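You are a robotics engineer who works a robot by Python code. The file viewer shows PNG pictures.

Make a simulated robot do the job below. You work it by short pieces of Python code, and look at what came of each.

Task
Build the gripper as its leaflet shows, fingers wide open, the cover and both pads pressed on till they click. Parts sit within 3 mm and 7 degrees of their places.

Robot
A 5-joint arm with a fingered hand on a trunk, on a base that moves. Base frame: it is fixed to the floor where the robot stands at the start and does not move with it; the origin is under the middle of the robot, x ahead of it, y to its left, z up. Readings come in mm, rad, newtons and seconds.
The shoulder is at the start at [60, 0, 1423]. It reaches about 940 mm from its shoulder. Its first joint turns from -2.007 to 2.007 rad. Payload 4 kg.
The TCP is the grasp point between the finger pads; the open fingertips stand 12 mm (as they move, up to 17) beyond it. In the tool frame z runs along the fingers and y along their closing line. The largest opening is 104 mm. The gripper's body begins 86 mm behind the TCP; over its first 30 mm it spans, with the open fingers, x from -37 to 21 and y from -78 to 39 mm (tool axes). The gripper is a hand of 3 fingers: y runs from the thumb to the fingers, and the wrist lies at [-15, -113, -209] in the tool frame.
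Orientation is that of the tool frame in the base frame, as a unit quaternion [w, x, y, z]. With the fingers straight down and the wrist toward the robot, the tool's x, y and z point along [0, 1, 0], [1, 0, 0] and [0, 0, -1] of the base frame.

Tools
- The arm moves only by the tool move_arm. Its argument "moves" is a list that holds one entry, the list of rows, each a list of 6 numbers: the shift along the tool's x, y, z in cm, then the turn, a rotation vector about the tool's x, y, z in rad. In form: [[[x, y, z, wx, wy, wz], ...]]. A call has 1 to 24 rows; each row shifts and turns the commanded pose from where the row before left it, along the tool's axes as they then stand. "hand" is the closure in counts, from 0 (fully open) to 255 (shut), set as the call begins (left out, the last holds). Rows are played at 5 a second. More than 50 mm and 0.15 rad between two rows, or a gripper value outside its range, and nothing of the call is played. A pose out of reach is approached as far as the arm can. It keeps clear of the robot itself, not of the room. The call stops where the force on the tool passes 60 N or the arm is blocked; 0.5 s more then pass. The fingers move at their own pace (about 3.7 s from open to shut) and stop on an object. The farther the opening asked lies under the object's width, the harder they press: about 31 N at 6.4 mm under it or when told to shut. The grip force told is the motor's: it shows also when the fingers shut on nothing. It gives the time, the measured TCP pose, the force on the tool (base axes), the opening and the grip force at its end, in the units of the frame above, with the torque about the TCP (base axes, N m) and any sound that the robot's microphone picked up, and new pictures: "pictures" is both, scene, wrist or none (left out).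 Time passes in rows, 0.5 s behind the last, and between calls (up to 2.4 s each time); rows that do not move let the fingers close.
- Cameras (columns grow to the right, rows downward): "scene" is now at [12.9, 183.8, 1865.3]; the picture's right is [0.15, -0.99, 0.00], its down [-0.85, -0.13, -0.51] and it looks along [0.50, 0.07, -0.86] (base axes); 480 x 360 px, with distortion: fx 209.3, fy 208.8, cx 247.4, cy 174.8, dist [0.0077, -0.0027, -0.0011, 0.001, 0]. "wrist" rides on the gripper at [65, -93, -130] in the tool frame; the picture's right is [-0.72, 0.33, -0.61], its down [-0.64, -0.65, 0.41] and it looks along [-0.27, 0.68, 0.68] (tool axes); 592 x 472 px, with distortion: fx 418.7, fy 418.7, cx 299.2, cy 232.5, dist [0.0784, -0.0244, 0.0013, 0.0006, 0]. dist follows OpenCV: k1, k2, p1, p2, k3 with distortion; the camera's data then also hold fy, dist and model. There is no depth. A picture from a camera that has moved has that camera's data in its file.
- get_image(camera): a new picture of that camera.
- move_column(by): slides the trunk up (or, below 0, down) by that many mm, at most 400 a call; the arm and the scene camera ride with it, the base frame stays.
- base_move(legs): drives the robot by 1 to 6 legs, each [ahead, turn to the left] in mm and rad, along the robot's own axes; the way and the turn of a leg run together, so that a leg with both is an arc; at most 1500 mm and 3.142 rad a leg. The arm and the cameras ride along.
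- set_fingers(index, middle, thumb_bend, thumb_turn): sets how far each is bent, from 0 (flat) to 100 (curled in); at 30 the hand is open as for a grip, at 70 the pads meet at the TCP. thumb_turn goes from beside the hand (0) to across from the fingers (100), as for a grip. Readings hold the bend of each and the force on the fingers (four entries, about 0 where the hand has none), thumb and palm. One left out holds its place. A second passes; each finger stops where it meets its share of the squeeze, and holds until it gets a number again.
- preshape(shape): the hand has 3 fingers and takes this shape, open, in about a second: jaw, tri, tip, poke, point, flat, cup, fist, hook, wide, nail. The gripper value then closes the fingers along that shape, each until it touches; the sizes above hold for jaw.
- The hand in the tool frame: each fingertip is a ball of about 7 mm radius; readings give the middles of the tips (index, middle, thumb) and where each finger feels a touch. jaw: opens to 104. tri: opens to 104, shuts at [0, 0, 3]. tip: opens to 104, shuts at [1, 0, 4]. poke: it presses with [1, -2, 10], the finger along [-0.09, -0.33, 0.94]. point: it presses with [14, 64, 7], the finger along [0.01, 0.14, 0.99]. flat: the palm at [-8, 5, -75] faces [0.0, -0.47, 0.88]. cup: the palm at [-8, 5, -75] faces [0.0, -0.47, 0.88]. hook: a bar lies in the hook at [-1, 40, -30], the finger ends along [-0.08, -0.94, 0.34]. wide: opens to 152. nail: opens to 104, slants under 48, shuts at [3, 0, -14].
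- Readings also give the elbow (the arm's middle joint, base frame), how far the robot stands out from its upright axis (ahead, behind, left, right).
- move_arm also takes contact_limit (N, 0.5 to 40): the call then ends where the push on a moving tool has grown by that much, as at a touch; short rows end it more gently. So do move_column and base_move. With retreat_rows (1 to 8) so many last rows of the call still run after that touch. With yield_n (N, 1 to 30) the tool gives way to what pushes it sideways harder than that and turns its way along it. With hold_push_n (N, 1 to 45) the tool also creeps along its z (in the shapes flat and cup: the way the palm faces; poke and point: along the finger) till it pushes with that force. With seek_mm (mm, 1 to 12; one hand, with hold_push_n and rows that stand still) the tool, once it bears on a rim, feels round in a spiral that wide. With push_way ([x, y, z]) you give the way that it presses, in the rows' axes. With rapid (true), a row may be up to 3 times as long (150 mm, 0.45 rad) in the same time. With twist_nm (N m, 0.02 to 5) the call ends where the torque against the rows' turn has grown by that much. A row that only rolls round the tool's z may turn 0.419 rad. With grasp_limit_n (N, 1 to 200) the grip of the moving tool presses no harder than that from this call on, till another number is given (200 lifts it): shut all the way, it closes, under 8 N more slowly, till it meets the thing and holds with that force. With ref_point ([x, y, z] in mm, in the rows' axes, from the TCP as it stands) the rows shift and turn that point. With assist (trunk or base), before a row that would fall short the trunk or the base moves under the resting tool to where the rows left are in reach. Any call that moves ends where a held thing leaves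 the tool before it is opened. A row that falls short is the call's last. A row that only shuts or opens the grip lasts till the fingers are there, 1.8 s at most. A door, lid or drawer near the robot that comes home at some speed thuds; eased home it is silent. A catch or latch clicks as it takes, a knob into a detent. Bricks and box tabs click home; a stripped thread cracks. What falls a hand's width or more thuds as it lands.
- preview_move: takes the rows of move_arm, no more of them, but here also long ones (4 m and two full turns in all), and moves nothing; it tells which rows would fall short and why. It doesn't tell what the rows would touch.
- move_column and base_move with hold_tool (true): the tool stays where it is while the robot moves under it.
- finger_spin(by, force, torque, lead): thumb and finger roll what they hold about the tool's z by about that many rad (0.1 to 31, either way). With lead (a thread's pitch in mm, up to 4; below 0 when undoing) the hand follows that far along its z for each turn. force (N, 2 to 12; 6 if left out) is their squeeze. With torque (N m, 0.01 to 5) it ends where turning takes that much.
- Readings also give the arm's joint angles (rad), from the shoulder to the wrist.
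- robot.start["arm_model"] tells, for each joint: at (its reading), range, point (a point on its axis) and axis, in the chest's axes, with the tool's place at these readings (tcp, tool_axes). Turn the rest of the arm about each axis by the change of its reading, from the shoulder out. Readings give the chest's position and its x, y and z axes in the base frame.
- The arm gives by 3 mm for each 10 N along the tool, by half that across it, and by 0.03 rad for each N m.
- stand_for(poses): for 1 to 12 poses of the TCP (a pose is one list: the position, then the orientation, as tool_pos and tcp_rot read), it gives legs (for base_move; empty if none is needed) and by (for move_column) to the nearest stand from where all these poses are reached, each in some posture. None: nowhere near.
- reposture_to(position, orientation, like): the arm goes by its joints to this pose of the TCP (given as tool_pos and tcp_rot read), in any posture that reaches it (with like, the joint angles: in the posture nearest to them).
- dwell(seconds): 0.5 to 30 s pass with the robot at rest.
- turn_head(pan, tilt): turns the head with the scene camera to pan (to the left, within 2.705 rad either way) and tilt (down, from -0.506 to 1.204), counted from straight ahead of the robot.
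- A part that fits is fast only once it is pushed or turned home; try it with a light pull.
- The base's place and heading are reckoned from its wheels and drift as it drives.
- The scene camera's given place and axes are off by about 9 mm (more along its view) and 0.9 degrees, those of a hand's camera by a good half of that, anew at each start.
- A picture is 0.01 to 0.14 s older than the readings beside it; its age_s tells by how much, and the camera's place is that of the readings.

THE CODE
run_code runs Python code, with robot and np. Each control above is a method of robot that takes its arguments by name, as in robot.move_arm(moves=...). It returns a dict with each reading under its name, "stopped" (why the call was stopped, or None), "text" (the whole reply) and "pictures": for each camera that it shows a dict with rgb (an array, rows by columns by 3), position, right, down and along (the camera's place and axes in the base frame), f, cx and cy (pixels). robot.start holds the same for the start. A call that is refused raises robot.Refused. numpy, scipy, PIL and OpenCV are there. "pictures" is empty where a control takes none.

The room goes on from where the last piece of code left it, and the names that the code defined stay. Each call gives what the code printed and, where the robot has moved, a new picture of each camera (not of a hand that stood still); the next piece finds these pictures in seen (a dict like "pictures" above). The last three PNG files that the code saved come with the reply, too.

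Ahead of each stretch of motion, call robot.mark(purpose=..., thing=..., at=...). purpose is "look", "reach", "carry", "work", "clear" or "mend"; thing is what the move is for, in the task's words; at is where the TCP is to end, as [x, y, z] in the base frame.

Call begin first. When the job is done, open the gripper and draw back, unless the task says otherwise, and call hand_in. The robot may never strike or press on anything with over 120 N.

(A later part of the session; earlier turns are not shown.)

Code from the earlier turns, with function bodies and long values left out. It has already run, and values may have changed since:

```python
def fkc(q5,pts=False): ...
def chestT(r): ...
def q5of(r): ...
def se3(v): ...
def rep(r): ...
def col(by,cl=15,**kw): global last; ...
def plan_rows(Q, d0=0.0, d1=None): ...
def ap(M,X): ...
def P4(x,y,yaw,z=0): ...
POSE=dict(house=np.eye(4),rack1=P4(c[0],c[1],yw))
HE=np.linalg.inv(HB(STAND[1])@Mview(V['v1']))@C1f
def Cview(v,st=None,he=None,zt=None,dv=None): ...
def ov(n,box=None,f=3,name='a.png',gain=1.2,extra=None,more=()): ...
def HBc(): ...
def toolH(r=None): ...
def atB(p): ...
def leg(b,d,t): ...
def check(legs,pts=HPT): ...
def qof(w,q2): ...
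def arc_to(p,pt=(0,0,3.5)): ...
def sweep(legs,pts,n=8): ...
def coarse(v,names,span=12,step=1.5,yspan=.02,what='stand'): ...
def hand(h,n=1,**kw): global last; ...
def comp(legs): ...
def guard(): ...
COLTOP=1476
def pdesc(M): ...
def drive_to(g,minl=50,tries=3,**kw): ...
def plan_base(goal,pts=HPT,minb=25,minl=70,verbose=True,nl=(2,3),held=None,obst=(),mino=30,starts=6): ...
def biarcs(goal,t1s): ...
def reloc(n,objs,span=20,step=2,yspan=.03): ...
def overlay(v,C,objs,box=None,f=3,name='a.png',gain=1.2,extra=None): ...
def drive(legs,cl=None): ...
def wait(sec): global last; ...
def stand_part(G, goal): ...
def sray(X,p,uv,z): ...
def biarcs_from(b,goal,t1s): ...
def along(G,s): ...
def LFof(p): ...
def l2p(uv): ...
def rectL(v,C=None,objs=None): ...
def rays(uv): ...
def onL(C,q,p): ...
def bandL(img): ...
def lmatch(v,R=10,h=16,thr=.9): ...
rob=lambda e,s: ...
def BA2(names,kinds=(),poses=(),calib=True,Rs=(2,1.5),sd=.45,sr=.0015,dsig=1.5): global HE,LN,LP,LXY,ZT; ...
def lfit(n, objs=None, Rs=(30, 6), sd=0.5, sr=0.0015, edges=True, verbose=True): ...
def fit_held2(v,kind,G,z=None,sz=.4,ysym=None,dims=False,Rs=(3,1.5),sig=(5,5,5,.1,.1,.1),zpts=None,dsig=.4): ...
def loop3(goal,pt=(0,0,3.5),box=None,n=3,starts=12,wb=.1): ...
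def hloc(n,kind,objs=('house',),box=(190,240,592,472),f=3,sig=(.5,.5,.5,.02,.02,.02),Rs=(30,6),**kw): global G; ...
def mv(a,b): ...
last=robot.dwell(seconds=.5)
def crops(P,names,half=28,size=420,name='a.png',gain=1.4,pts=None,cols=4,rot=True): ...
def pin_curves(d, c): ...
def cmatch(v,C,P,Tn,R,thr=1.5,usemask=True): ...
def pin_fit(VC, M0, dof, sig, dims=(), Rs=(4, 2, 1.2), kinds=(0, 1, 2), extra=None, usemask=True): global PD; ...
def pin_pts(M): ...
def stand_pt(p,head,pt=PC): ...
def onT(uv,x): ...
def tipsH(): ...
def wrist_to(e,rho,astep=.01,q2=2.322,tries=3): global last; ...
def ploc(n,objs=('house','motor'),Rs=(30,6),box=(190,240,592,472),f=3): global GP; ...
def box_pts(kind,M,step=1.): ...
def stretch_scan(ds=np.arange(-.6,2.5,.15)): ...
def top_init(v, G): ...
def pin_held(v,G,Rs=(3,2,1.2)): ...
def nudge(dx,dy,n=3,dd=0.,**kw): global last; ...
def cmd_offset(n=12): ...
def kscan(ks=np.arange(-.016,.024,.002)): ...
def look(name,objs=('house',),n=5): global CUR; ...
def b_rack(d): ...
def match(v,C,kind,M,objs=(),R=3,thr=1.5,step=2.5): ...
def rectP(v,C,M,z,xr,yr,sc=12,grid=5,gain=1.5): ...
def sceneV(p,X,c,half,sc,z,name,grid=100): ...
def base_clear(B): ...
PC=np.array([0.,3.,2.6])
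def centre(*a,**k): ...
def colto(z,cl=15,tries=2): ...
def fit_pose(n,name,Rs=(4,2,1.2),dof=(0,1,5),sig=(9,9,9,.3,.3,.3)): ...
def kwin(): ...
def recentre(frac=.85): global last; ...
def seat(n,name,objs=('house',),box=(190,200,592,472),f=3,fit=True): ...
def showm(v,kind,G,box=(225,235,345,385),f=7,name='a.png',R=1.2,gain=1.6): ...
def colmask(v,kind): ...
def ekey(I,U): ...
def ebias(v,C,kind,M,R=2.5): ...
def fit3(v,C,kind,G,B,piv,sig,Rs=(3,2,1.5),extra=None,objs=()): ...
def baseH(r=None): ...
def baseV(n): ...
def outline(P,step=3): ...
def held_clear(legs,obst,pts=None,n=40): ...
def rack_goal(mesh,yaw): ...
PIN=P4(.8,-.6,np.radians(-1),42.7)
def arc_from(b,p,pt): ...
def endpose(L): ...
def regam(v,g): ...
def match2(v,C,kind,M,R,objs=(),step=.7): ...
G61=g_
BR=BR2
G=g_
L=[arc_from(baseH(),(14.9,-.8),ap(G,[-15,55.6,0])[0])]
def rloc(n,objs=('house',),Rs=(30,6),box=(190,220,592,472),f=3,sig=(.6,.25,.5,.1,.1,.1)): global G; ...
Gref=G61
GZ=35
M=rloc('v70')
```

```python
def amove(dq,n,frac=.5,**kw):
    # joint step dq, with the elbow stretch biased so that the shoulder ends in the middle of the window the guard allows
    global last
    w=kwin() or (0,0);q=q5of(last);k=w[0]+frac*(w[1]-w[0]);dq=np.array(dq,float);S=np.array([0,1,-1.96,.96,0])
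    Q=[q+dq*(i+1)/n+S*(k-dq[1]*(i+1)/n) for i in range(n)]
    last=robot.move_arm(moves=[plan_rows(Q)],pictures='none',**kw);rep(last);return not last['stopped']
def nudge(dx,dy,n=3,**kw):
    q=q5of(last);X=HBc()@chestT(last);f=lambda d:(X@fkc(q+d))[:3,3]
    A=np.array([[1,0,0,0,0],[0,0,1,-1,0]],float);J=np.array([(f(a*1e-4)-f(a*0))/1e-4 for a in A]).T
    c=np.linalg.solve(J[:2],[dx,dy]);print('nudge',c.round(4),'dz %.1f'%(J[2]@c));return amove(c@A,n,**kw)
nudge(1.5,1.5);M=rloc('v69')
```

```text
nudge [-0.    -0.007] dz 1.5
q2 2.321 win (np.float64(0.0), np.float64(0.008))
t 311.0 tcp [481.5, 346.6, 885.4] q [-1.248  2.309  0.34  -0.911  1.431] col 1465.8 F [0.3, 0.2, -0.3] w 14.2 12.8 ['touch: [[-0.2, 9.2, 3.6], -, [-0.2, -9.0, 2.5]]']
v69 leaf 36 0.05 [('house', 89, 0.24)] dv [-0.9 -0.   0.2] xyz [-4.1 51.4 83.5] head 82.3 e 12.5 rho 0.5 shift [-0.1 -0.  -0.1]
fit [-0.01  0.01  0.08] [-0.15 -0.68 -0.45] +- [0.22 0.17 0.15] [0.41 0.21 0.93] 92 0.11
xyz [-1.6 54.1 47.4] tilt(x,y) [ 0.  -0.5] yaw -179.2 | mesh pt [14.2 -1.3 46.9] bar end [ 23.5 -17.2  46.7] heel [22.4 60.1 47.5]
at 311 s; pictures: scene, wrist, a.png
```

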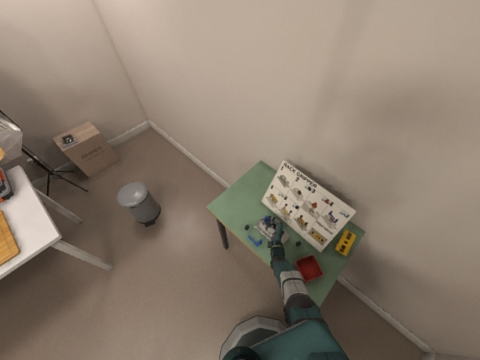

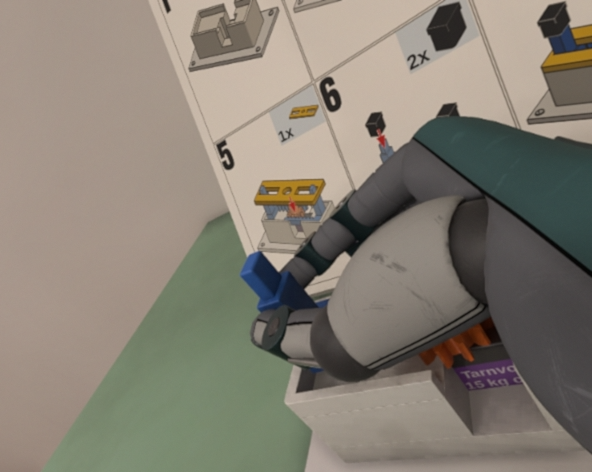

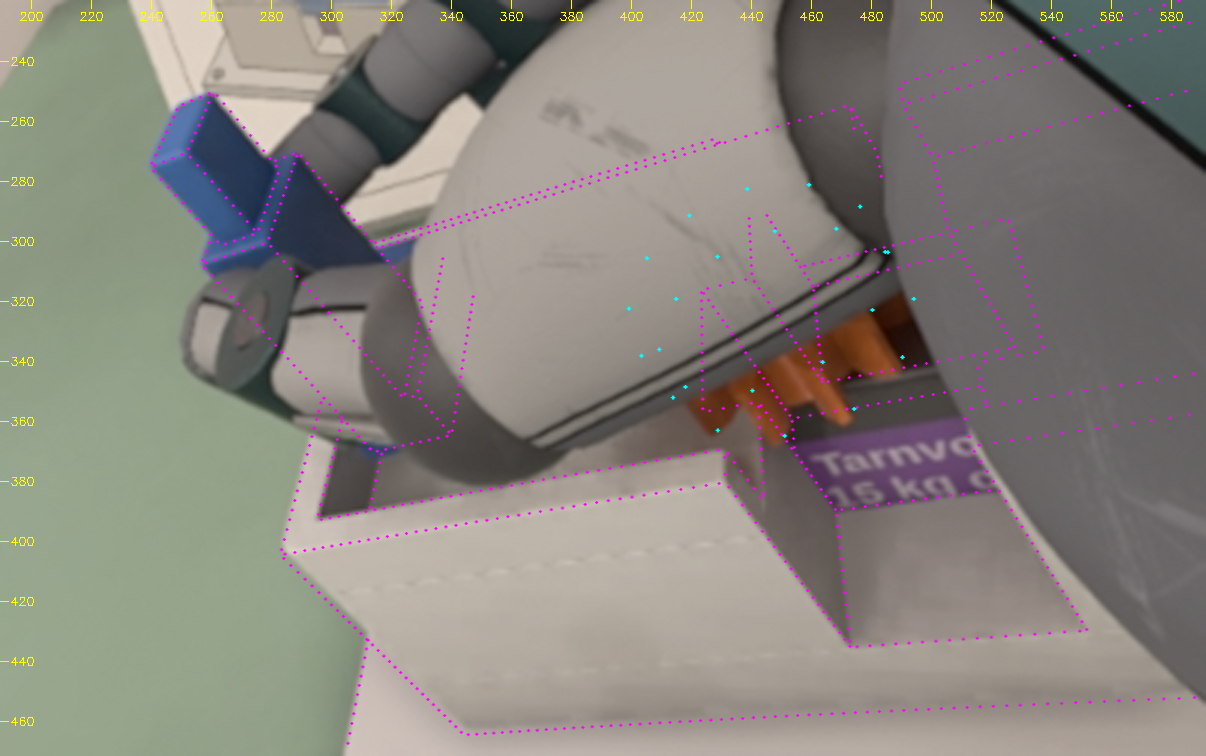

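```python
nudge(1.7,1.4);M=rloc('v69')
col(-(M[2,3]-42.4)-.3,2.5);M=rloc('v70');print(last['finger forces'])
```

```text
nudge [ 0.    -0.007] dz 1.5
q2 2.309 win (np.float64(0.0), np.float64(0.01))
t 311.9 tcp [483.5, 349.2, 885.3] q [-1.246  2.32   0.314 -0.894  1.431] col 1465.8 F [-0.8, 0.2, -0.1] w 14.7 11.2 ['touch: [[-0.4, 9.4, 3.6], -, [-0.7, -8.8, 2.2]]']
v69 leaf 36 0.05 [('house', 97, 0.27)] dv [-0.4 -0.   0.1] xyz [-2.2 52.5 84.1] head 82.3 e 12.5 rho 0.4 shift [-0.2  0.8  1.2]
fit [ 0.09 -0.05  0.07] [-0.4   0.05 -0.21] +- [0.23 0.18 0.16] [0.51 0.24 1.  ] 85 0.12
xyz [ 0.2 55.4 48.1] tilt(x,y) [ 0.  -0.9] yaw -179.4 | mesh pt [15.7 -0.1 47.3] bar end [ 25. -16.  47.] heel [24.2 61.3 48.2]
t 312.8 tcp [483.5, 350.1, 878.9] q [-1.246  2.318  0.314 -0.894  1.431] col 1458.8 F [-0.2, -0.4, 0.3] w 14.9 12.7 ['touch: [[0.2, 8.4, 3.2], -, [0.8, -9.1, 3.0]]']
v70 leaf 32 0.05 [('house', 89, 0.24)] dv [-0.4 -0.   0.1] xyz [-2.  53.  78.6] head 82.3 e 12.5 rho 0.5 shift [-1.  -1.   0.4]
fit [-0.03 -0.06  0.21] [ 0.74  0.3  -0.15] +- [0.22 0.18 0.17] [0.56 0.51 0.97] 90 0.13
xyz [ 0.6 55.5 42.8] tilt(x,y) [-0.3 -0.2] yaw -179.6 | mesh pt [16.   0.  42.7] bar end [ 25.3 -15.9  42.7] heel [24.7 61.4 42.9]
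[10.5, 0.0, 0.0, 0.1, 10.5, 0.1]
at 313 s; pictures: scene, wrist, a.png
```

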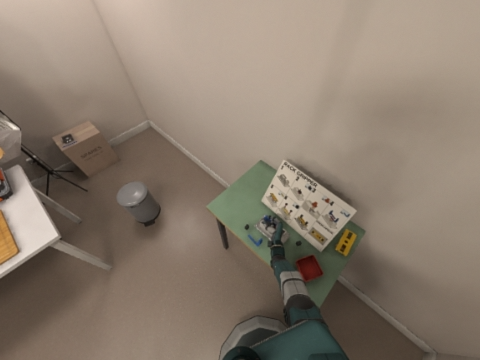

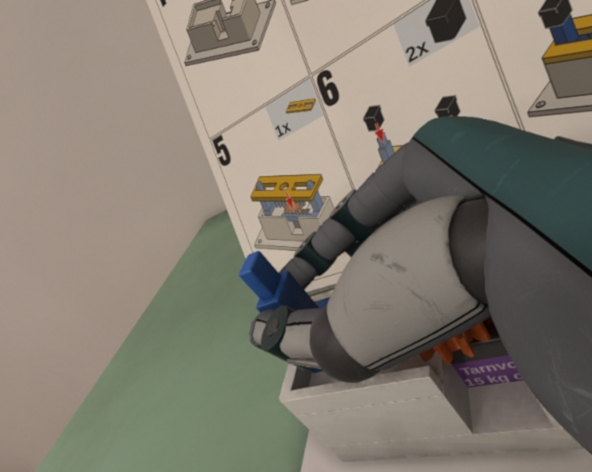

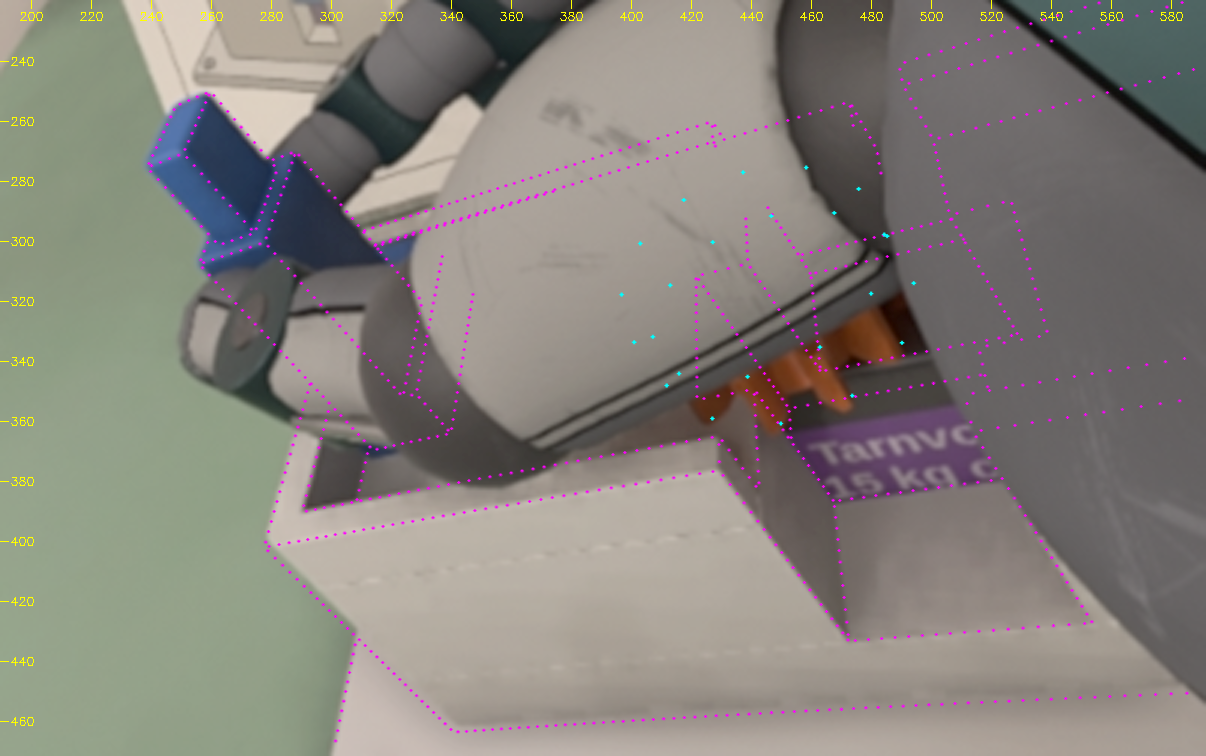

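```python
POSE['rack2']=P4(.3,55.5,np.pi,42.45)
robot.mark(purpose='clear',thing='rack (rear)',at=atB([10,0,94]))
hand(100,1);colto(COLTOP)
v=look('v71',['house','rack2']);lfit('v71',['house']);v['objs']=['house','rack2'];fit_pose('v71','rack2',(2,1.2),sig=(1,1,1,.1,.1,.01));ov('v71',(190,220,592,472),3)
HO=np.array([[0,y,z] for y,z in [(33,4),(40,11),(47,4),(52,-15),(55,-35),(45,-70),(30,-100),(-33,4),(-40,11),(-48,4),(-60,-25),(-68,-60),(-78,-100),(-113,-180),(0,-20),(20,-20),(-35,-20),(-20,-40),(0,-130),(-60,-190)]],float)
OBH=[(.3,55.5,7.5)]
st=stand_pt(POSE['rack1'][:2,3],np.radians(-3));print(baseH(),st)
for l0 in ([-70,-.19],):
  for L in biarcs_from(leg(baseH(),*l0),st,np.arange(-1.5,-.7,.1)):
    LL=np.r_[[l0],L];S=sweep(LL,PC[None],8)[:,0];print(LL.round(2).tolist(),np.round(check(LL)),held_clear(LL,OBH,HO),S.min(0).round(0),S.max(0).round(0))
```

```text
t 314.1 tcp [483.4, 350.0, 878.5] q [-1.246  2.318  0.314 -0.892  1.431] col 1458.9 F [0.5, 0.3, -0.8] w 60.8 0.2 ['mean force: [0.19, 0.07, 0.34]']
   [[-1.1, 39.5, 3.9], [-7.6, -2.5, -48.3], [0.6, -38.5, 3.3]] [0.0, 0.1, 0.1, 0.0, 0.0, 0.0]
t 315.7 tcp [483.0, 349.3, 895.3] q [-1.248  2.32   0.314 -0.894  1.431] col 1475.8 F [0.3, 0.1, 0.7] w 61.0 0.0 []
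v71 leaf 34 0.05 [('house', 109, 0.23)] dv [ 0.3  0.  -0.1] xyz [-2.6 53.1 94.9] head 82.3 e 12.5 rho 0.4 shift [ 2.1  0.7 -1.1]
rack2 xyz [ 1.  56.2 42.4] tilt(x,y) [0. 0.] yaw -179.6 129 0.31
[-500.936 -410.738   -0.469] [-602.304  460.397   -1.959]
[[-70.0, -0.19], [-779.24, -1.5], [-152.84, 0.2]] [81. 64.] [14.9] [-271. -229.   94.] [21. 55. 94.]
[[-70.0, -0.19], [-704.27, -1.4], [-221.03, 0.1]] [81. 64.] [14.9] [-240. -250.   94.] [21. 55. 94.]
[[-70.0, -0.19], [-629.88, -1.3], [-288.73, 0.0]] [81. 64.] [14.9] [-207. -269.   94.] [21. 55. 94.]
[[-70.0, -0.19], [-556.06, -1.2], [-355.96, -0.1]] [81. 64.] [14.9] [-172. -285.   94.] [21. 55. 94.]
[[-70.0, -0.19], [-482.8, -1.1], [-422.7, -0.2]] [81. 64.] [14.9] [-136. -297.   94.] [21. 55. 94.]
[[-70.0, -0.19], [-410.09, -1.0], [-488.95, -0.3]] [81. 63.] [14.9] [-109. -306.   94.] [23. 55. 94.]
[[-70.0, -0.19], [-337.91, -0.9], [-554.72, -0.4]] [81. 61.] [14.9] [-100. -310.   94.] [27. 55. 94.]
[[-70.0, -0.19], [-266.25, -0.8], [-620.01, -0.5]] [81. 57.] [14.9] [ -97. -311.   94.] [33. 55. 94.]
at 316 s; pictures: scene, wrist, a.png
```

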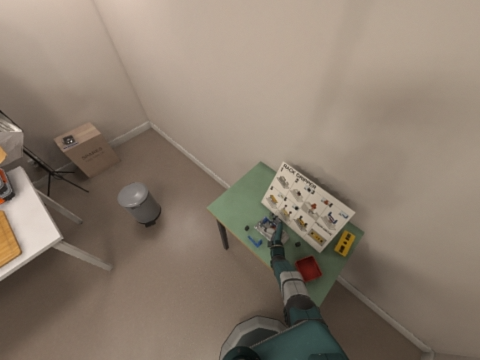

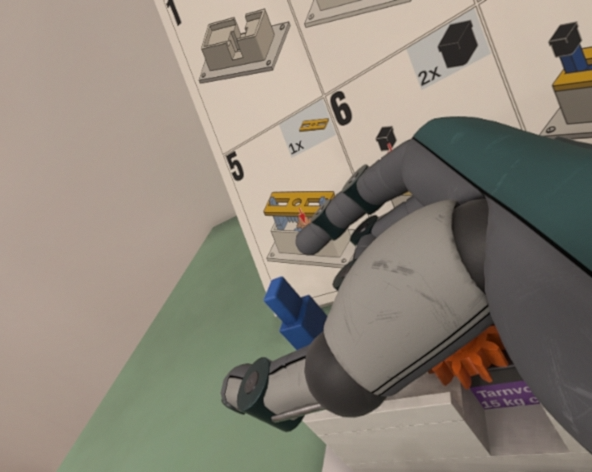

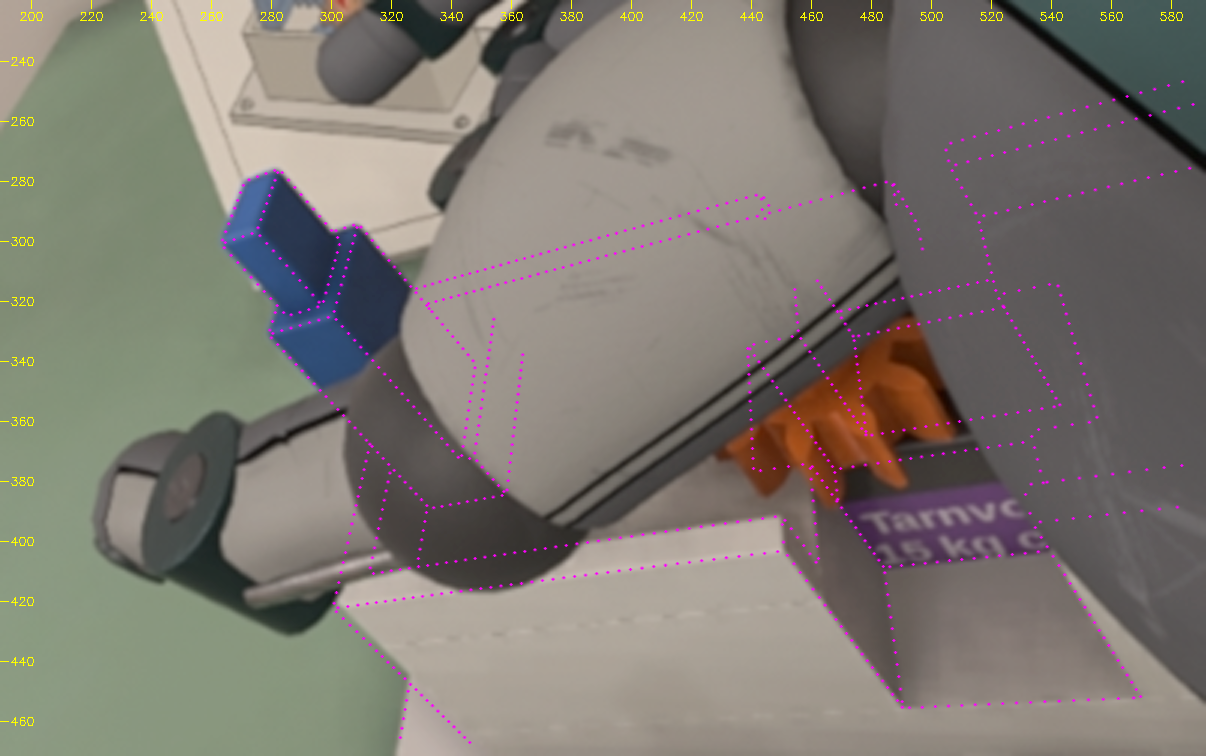

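```python
drive([[-80,-.17]],3)
if not last['stopped']:
    robot.mark(purpose='reach',thing='rack (front)',at=atB([-99,6,27]))
    L=list(biarcs(st,[-1.35]))[0];print(L,check(L),held_clear(L,OBH,HO));drive(L)
v=look('v72',['house']);lfit('v72',Rs=(80,6));v['objs']=['house','rack1','rack2'];ov('v72',None,2,extra=pin_pts(PIN))
PC=np.array([0.,1.8,2.6]);print(arc_to(POSE['rack1'][:2,3],PC))
```

```text
t 317.8 tcp [506.6, 306.8, 896.5] q [-1.246  2.307  0.335 -0.902  1.431] col 1475.6 F [0.0, 0.7, 0.0] w 61.0 0.1 []
  base want [-568.876 -368.681   -0.639] odom [-567.043 -369.371   -0.637] xyz [ 3.2  4.6 95.6] head 72.7 e 12.6 rho 0.5
[[-628.034   -1.35 ]
 [-290.977    0.028]] (np.float64(139.77261913186703), np.float64(75.97338836295042)) [35.6]
t 320.1 tcp [513.8, 284.4, 895.5] q [-1.246  2.316  0.321 -0.897  1.431] col 1475.7 F [-0.9, -0.6, 0.1] w 61.2 0.0 ["stopped in leg 1: the robot was blocked (arm near the robot's body); the commanded pose is now the measured one"]
  base want [-602.304  460.397   -1.959] odom [-599.037 -345.269   -0.721] xyz [ -0.2 -21.   94.6] head 67.8 e 12.6 rho 0.5
v72 leaf 85 0.04 [('house', 138, 0.34)] dv [-0.2 -0.   0.1] xyz [  0.9 -23.4  94.4] head 67.4 e 12.5 rho 0.4 shift [ 1.1 -2.4 -7. ]
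arc [-241.303   -0.243] final head 53.497119738747344
[array([-241.303,   -0.243])]
at 320 s; pictures: scene, wrist, a.png
```

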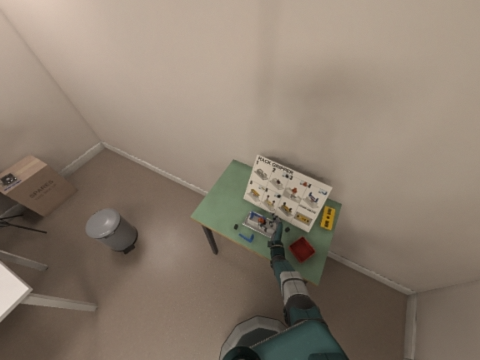

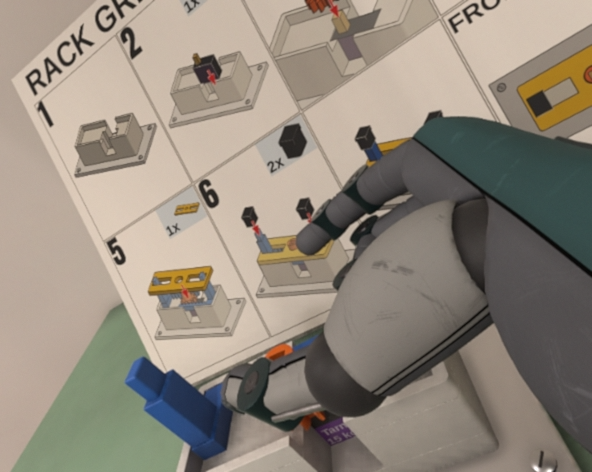

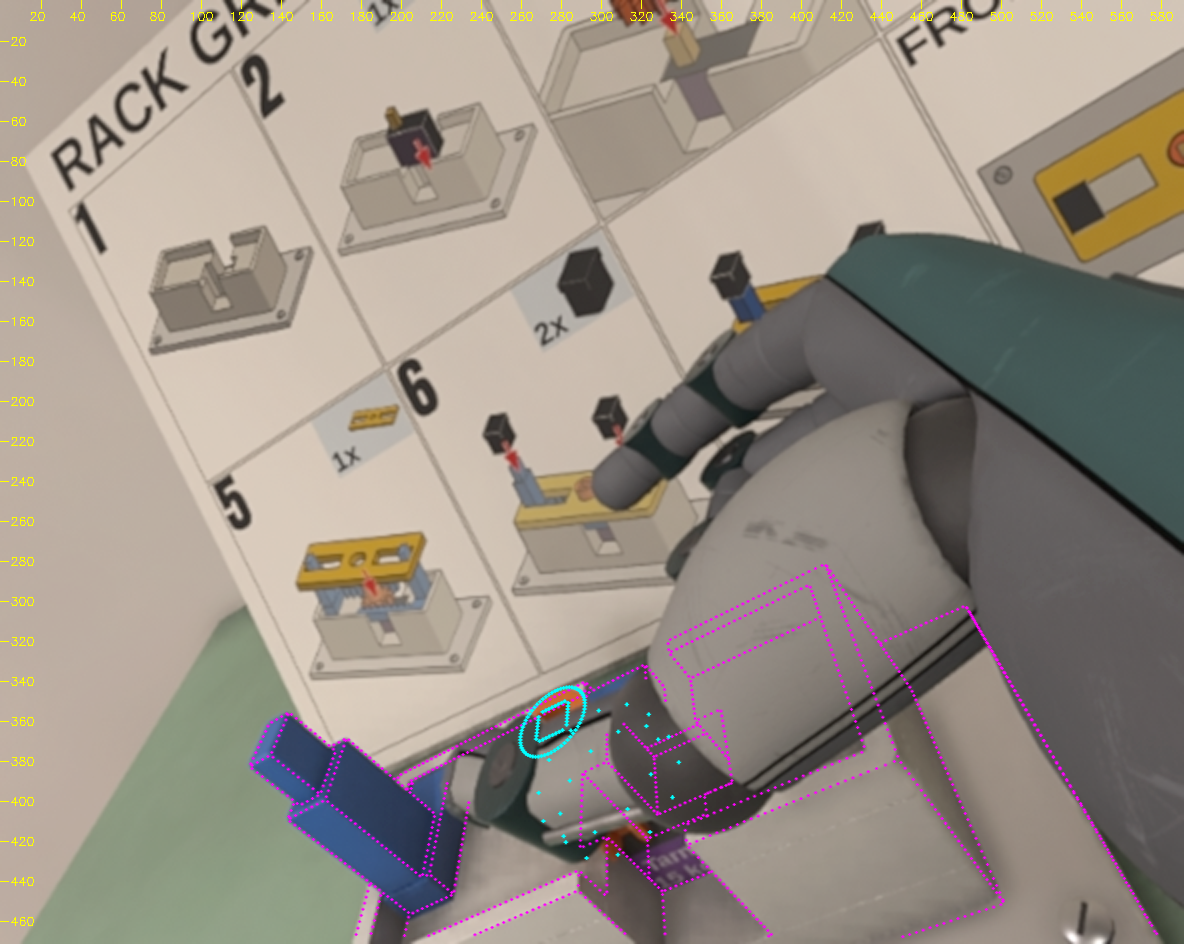

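```python
L=list(biarcs(st,[-1.25]))[0];print(L,check(L),held_clear(L,OBH,HO));kwin();drive(L)
v=look('v73',['house']);lfit('v73',Rs=(80,6));v['objs']=['house','rack1','rack2'];ov('v73',None,2,extra=pin_pts(PIN))
print(arc_to(POSE['rack1'][:2,3],PC))
```

```text
[[-579.218   -1.25 ]
 [-297.727    0.019]] (np.float64(160.36506270431636), np.float64(78.82653920271976)) [55.0]
q2 2.316 win (np.float64(0.008), np.float64(0.018))
t 323.1 tcp [523.4, 161.0, 896.2] q [-1.246  2.309  0.332 -0.901  1.433] col 1476.2 F [-0.8, -0.2, 0.5] w 61.2 0.1 ["stopped in leg 1: the robot was blocked (arm near the robot's body); the commanded pose is now the measured one"]
  base want [-602.304  460.397   -1.959] odom [-722.028 -168.594   -1.171] xyz [ -40.4 -138.8   96.7] head 42.0 e 12.5 rho 0.5
v73 leaf 118 0.04 [('house', 96, 0.32)] dv [-1.1 -0.   0.2] xyz [ -43.2 -145.8   95.6] head 41.1 e 12.6 rho 0.5 shift [ -2.8  -7.  -15.4]
arc [-141.358    0.028] final head 42.72926176908992
[array([-141.358,    0.028])]
at 323 s; pictures: scene, wrist, a.png
```

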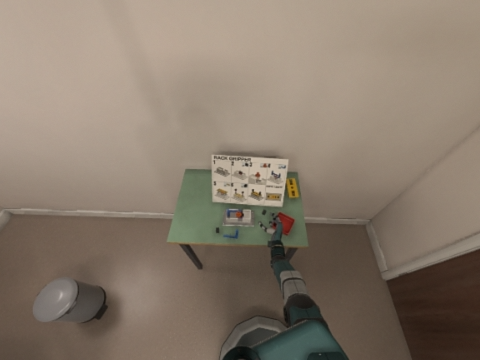

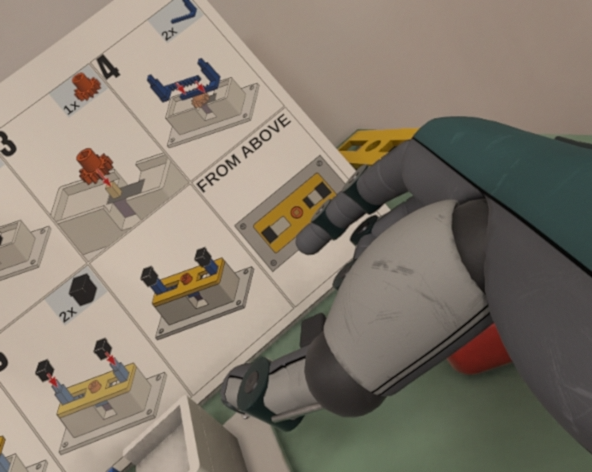

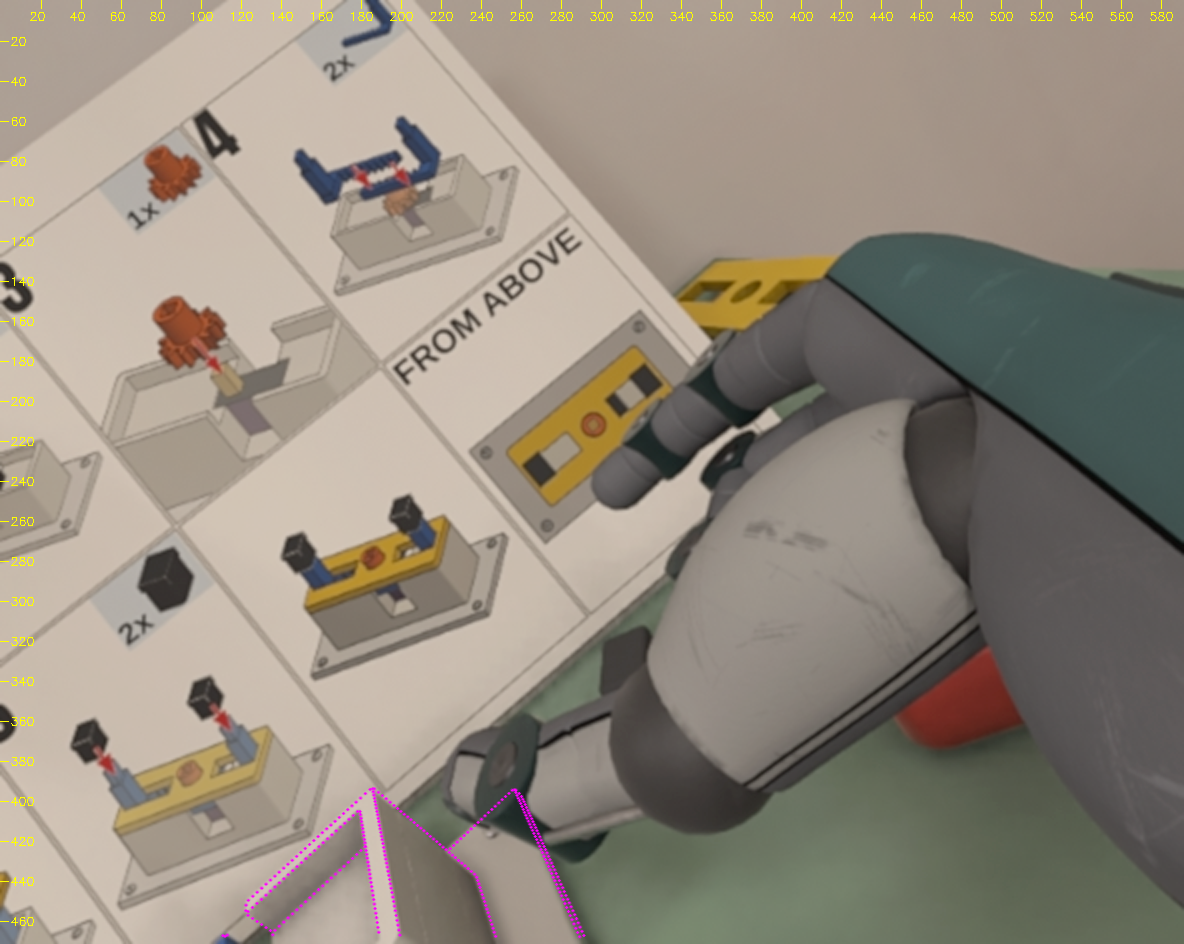

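```python
def centre(frac=.6,thr=.004):
    global last
    w=kwin()
    if w is None: return
    q=q5of(last);k=w[0]+frac*(w[1]-w[0])
    if abs(k)>thr: last=robot.move_arm(moves=[plan_rows([q+np.array([0,k,-k*1.96,k*.96,0])])],pictures='none');rep(last)
def colto(z,cl=15,tries=3):
    for i in range(tries):
        if i and abs(min(z,COLTOP)-last['chest position'][2])<1.5: break
        centre();col(min(z,COLTOP)-last['chest position'][2],cl)
        if not guard(): break
    return not last['stopped']
L=list(biarcs(st,[-.75]))[0];print(L,check(L),held_clear(L,OBH,HO));drive(L)
v=look('v74',['house']);lfit('v74',Rs=(80,6));v['objs']=['house','rack1','rack2'];ov('v74',None,2,extra=pin_pts(PIN))
print(arc_to(POSE['rack1'][:2,3],PC))
```

```text
[[-315.279   -0.75 ]
 [-341.515   -0.022]] (np.float64(160.36506270431653), np.float64(131.66086105832989)) [82.0]
q2 2.309 win (np.float64(-0.004), np.float64(0.02))
t 324.0 tcp [526.8, 158.3, 894.8] q [-1.246  2.323  0.309 -0.89   1.433] col 1474.8 F [0.4, 0.2, 0.3] w 61.2 0.1 []
t 328.5 tcp [410.0, 286.6, 896.2] q [-1.244  2.318  0.316 -0.892  1.433] col 1475.0 F [0.4, 0.1, 0.3] w 61.2 0.1 []
  base want [-600.242  456.828   -1.959] odom [-608.194  460.798   -1.927] xyz [-92.3  15.2  94. ] head -1.4 e 12.6 rho 0.3
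v74 leaf 101 0.03 [('house', 216, 0.24)] dv [ 0.8  0.  -0.2] xyz [-94.3   0.5  94.7] head -3.1 e 12.6 rho 0.4 shift [ -1.9 -14.8 -30. ]
arc [-19.073  -0.024] final head -4.506815734952119
[array([-19.073,  -0.024])]
at 328 s; pictures: scene, wrist, a.png
```

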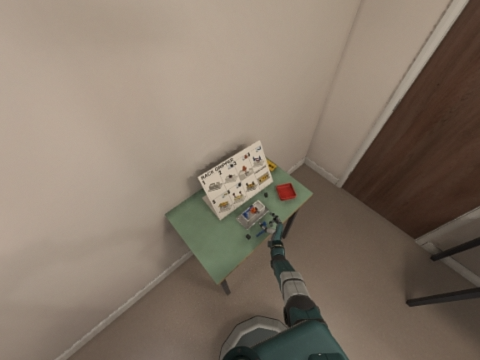

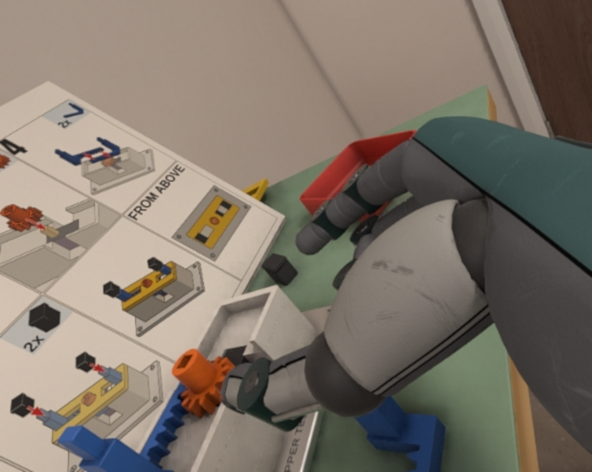

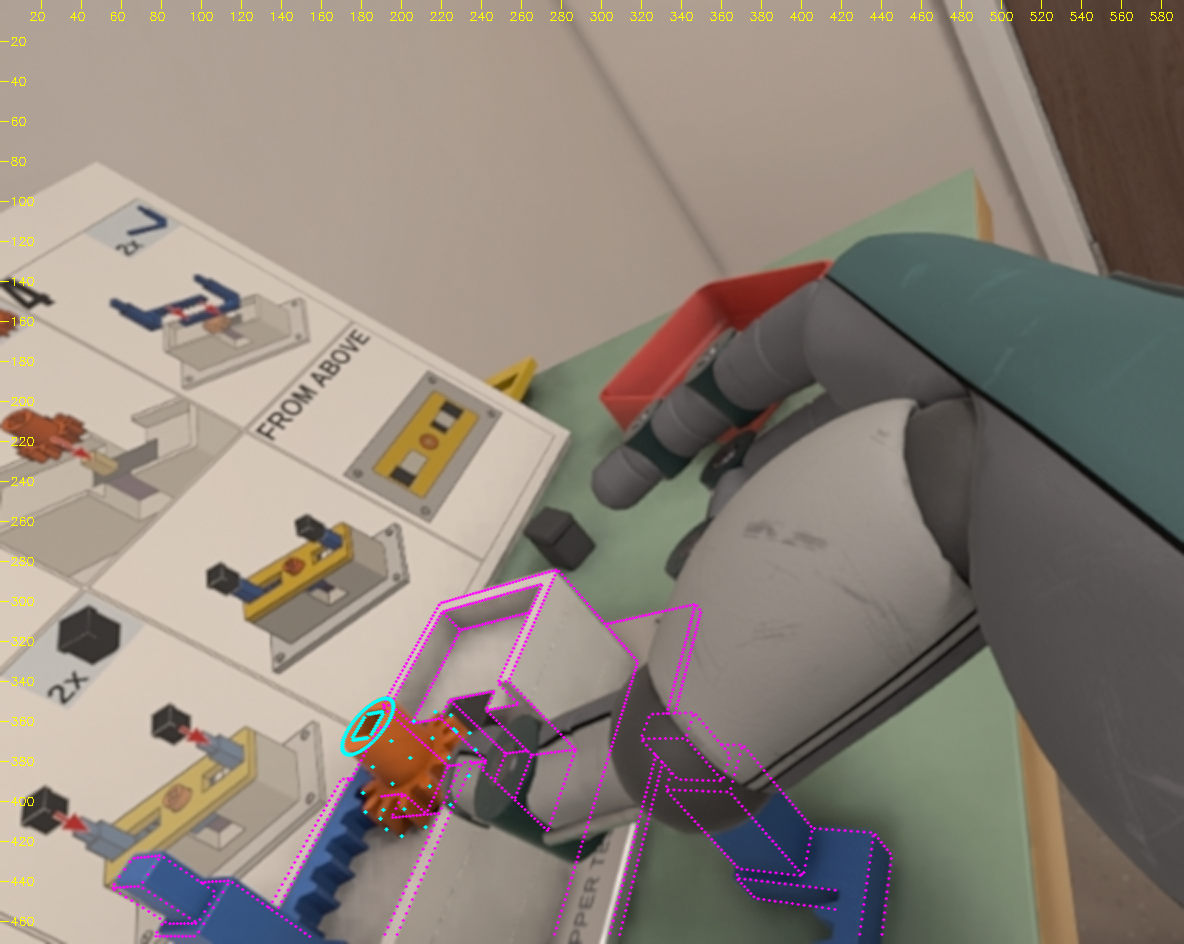

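```python
fit_pose('v74','rack1',(2,1.2),sig=(.5,.5,.5,.1,.1,.005))
L=arc_to(POSE['rack1'][:2,3],PC);drive([L[0]*1.06],3)
v=seat('v75','rack1',fit=False)
X=ap(np.linalg.inv(POSE['rack1'])@toolH()@se3(v['dv']),PC)[0]
if abs(X[0])<2.5 and abs(X[1])<3:
    colto(last['chest position'][2]-(X[2]-28),2.5);v=seat('v76','rack1',fit=False)
```

```text
rack1 xyz [-95.6   4.1  -0.9] tilt(x,y) [0. 0.] yaw -5.8 173 0.2
arc [-18.758  -0.024] final head -4.4815175257674635
q2 2.318 win (np.float64(0.002), np.float64(0.014))
t 328.9 tcp [411.0, 285.5, 894.6] q [-1.244  2.318  0.316 -0.892  1.433] col 1476.2 F [0.6, 0.2, 0.2] w 61.2 0.1 []
t 329.8 tcp [405.3, 287.1, 895.7] q [-1.244  2.318  0.316 -0.892  1.433] col 1476.4 F [0.2, -0.3, 0.8] w 61.2 0.0 []
  base want [-590.092  478.696   -1.982] odom [-588.195  480.845   -1.984] xyz [-98.4   6.8  95.4] head -4.7 e 12.6 rho 0.3
v75 leaf 99 0.02 [('house', 238, 0.27)] dv [-0.5 -0.   0.1] xyz [-99.4   5.3  94.9] head -4.7 e 12.6 rho 0.4 shift [-1.  -1.5 -0.2]
pinch in part [[-1.3 -0.9 95.2]] tips [[0.5, -38.6, 94.1], [-1.3, 39.4, 95.3]]
q2 2.318 win (np.float64(0.002), np.float64(0.014))
t 330.1 tcp [404.7, 285.8, 896.5] q [-1.244  2.318  0.316 -0.892  1.433] col 1475.4 F [0.0, -0.2, 0.7] w 61.2 0.1 []
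t 334.7 tcp [405.2, 286.4, 831.6] q [-1.246  2.318  0.312 -0.89   1.433] col 1411.8 F [0.9, -0.2, -0.2] w 61.2 0.1 ["stopped: the arm was blocked (arm near the robot's body); the commanded pose is now the measured one"]
q2 2.318 win (np.float64(0.002), np.float64(0.012))
t 335.0 tcp [405.2, 286.5, 831.6] q [-1.246  2.32   0.312 -0.89   1.433] col 1411.7 F [0.7, -0.3, 0.5] w 61.2 0.0 []
t 335.8 tcp [406.4, 286.8, 829.0] q [-1.246  2.323  0.305 -0.887  1.433] col 1408.1 F [0.7, -0.5, 0.3] w 61.2 0.1 []
v76 leaf 64 0.03 [('house', 274, 0.33)] dv [ 0.7  0.  -0.1] xyz [-98.9   4.7  27.9] head -4.6 e 12.6 rho 0.4 shift [ 0.3  0.5 -1.4]
pinch in part [[-0.7 -1.5 28.2]] tips [[1.0, -39.2, 27.1], [-0.7, 38.8, 28.4]]
at 336 s; pictures: scene, wrist, a.png
```

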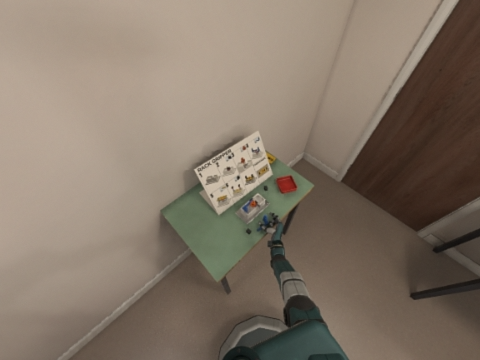

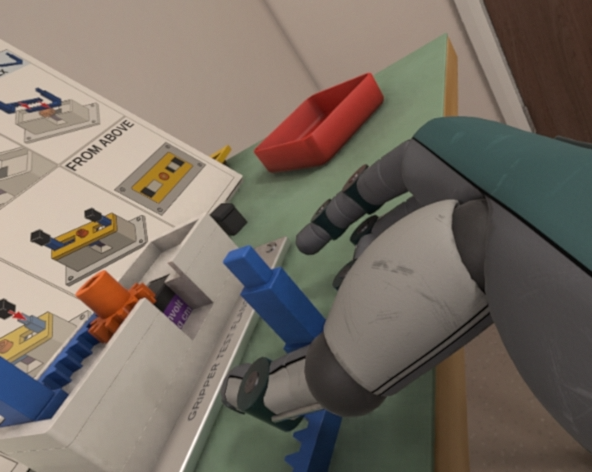

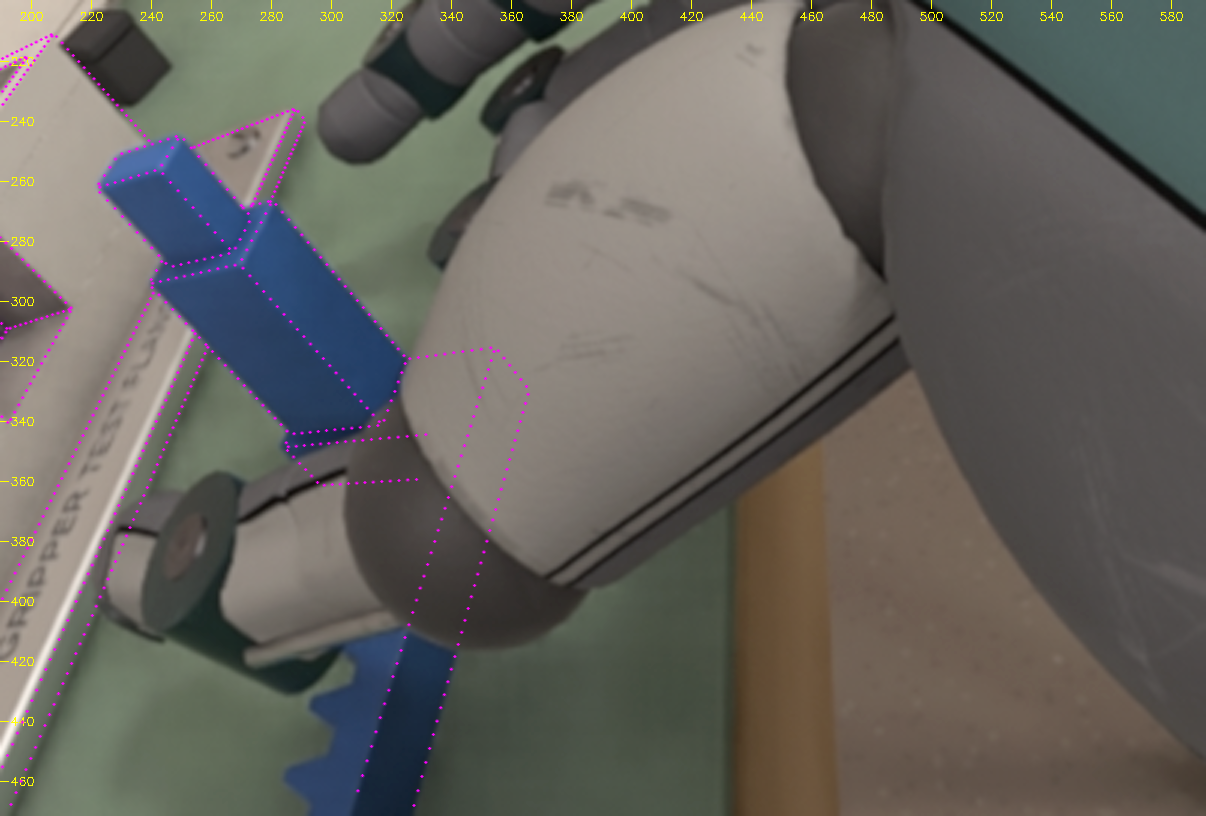

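```python
BR=ebias(v,Cview(v),'rack',POSE['rack1']);print({k:round(x,1) for k,x in BR.items()})
hand(255,2)
if last['grasp_force']<8: hand(255,2)
v=look('v77',['house']);lfit('v77');MT=Cview(v)@np.linalg.inv(HE);G=np.linalg.inv(MT)@POSE['rack1']
v['objs']=['house','rack1'];coarse(v,['rack1'],5,.5,.05,'pose');G=np.linalg.inv(MT)@POSE['rack1']
G=fit3(v,HE,'rack',G,BR,(0,0,28),(2,2,.1,.01,.01,.1));print(pdesc(MT@G));Gref=G.copy();GZ=28;BR={**ebias(v,HE,'rack',G,3),**BR}
overlay(v,HE,[('rack',G)],(190,220,400,472),4,'b.png',1.4)
robot.mark(purpose='carry',thing='rack (front)',at=atB([-3,-54,71]))
colto(COLTOP);M=rloc('v78')
```

```text
{(0, 2, 0, 1): 0.0, (1, 0, 0, 2): 0.1, (2, 2, 1, 1): -0.1, (0, 1, 2, 1): 0.2, (1, 2, 0, 1): -0.1, (2, 1, 1, 2): 1.0, (2, 1, 2, 1): -1.2, (0, 0, 2, 0): 0.6, (3, 0, 2, 0): 0.4, (1, 1, 1, 2): -0.6, (0, 0, 0, 2): 0.0, (0, 1, 1, 2): -0.4, (1, 1, 2, 1): 0.0}
t 339.1 tcp [406.4, 286.8, 829.1] q [-1.246  2.321  0.305 -0.887  1.433] col 1408.2 F [0.2, -0.9, -0.1] w 5.3 11.6 ['mean force: [-0.06, -0.05, 0.15]', 'touch: [[2.4, 2.0, 3.6], -, [0.0, -10.2, 3.1]]']
   [[1.9, 5.7, 4.4], [-7.3, -2.8, -53.9], [0.4, -15.6, 3.2]] [11.0, 0.0, 0.0, 0.0, 11.0, 0.0]
v77 leaf 64 0.03 [('house', 276, 0.37)] dv [-0.6 -0.   0.1] xyz [-98.8   4.6  28.1] head -4.7 e 12.6 rho 0.4 shift [-0.8  0.6 -0.4]
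coarse 3.3 0.05 [-0.5  2.5]
fit [ 1.82 -1.01  0.05] [-0.26  0.64  2.21] +- [0.19 0.18 0.09] [0.33 0.34 0.27] 159 0.11
xyz [-94.3   5.7  -0.8] tilt(x,y) [0.6 0.2] yaw -0.7
q2 2.321 win (np.float64(-0.002), np.float64(0.01))
t 339.4 tcp [406.4, 286.8, 829.1] q [-1.246  2.323  0.305 -0.887  1.433] col 1408.2 F [-0.5, -0.3, 0.5] w 5.3 11.7 ['touch: [[1.9, 1.2, 4.3], -, [-0.3, -9.6, 2.0]]']
t 344.2 tcp [405.4, 286.0, 897.1] q [-1.244  2.314  0.319 -0.894  1.433] col 1477.7 F [0.2, 0.6, -0.3] w 5.3 12.0 ['touch: [[2.6, 2.0, 4.2], -, [0.8, -10.4, 2.4]]']
v78 leaf 99 0.03 [('house', 214, 0.29)] dv [-1.8 -0.   0.4] xyz [-98.9   4.5  96.4] head -4.7 e 12.6 rho 0.4 shift [1.1 0.7 1.8]
fit [0.   0.03 0.16] [-0.65 -0.39  0.08] +- [0.18 0.19 0.16] [0.58 0.57 0.33] 160 0.12
xyz [-94.2   5.3  67.6] tilt(x,y) [0.3 0.9] yaw -0.7 | mesh pt [-108.6   61.    66.8] bar end [-117.5   77.1   66.5] heel [-118.4   -0.1   67.8]
at 344 s; pictures: scene, wrist, b.png, a.png
```

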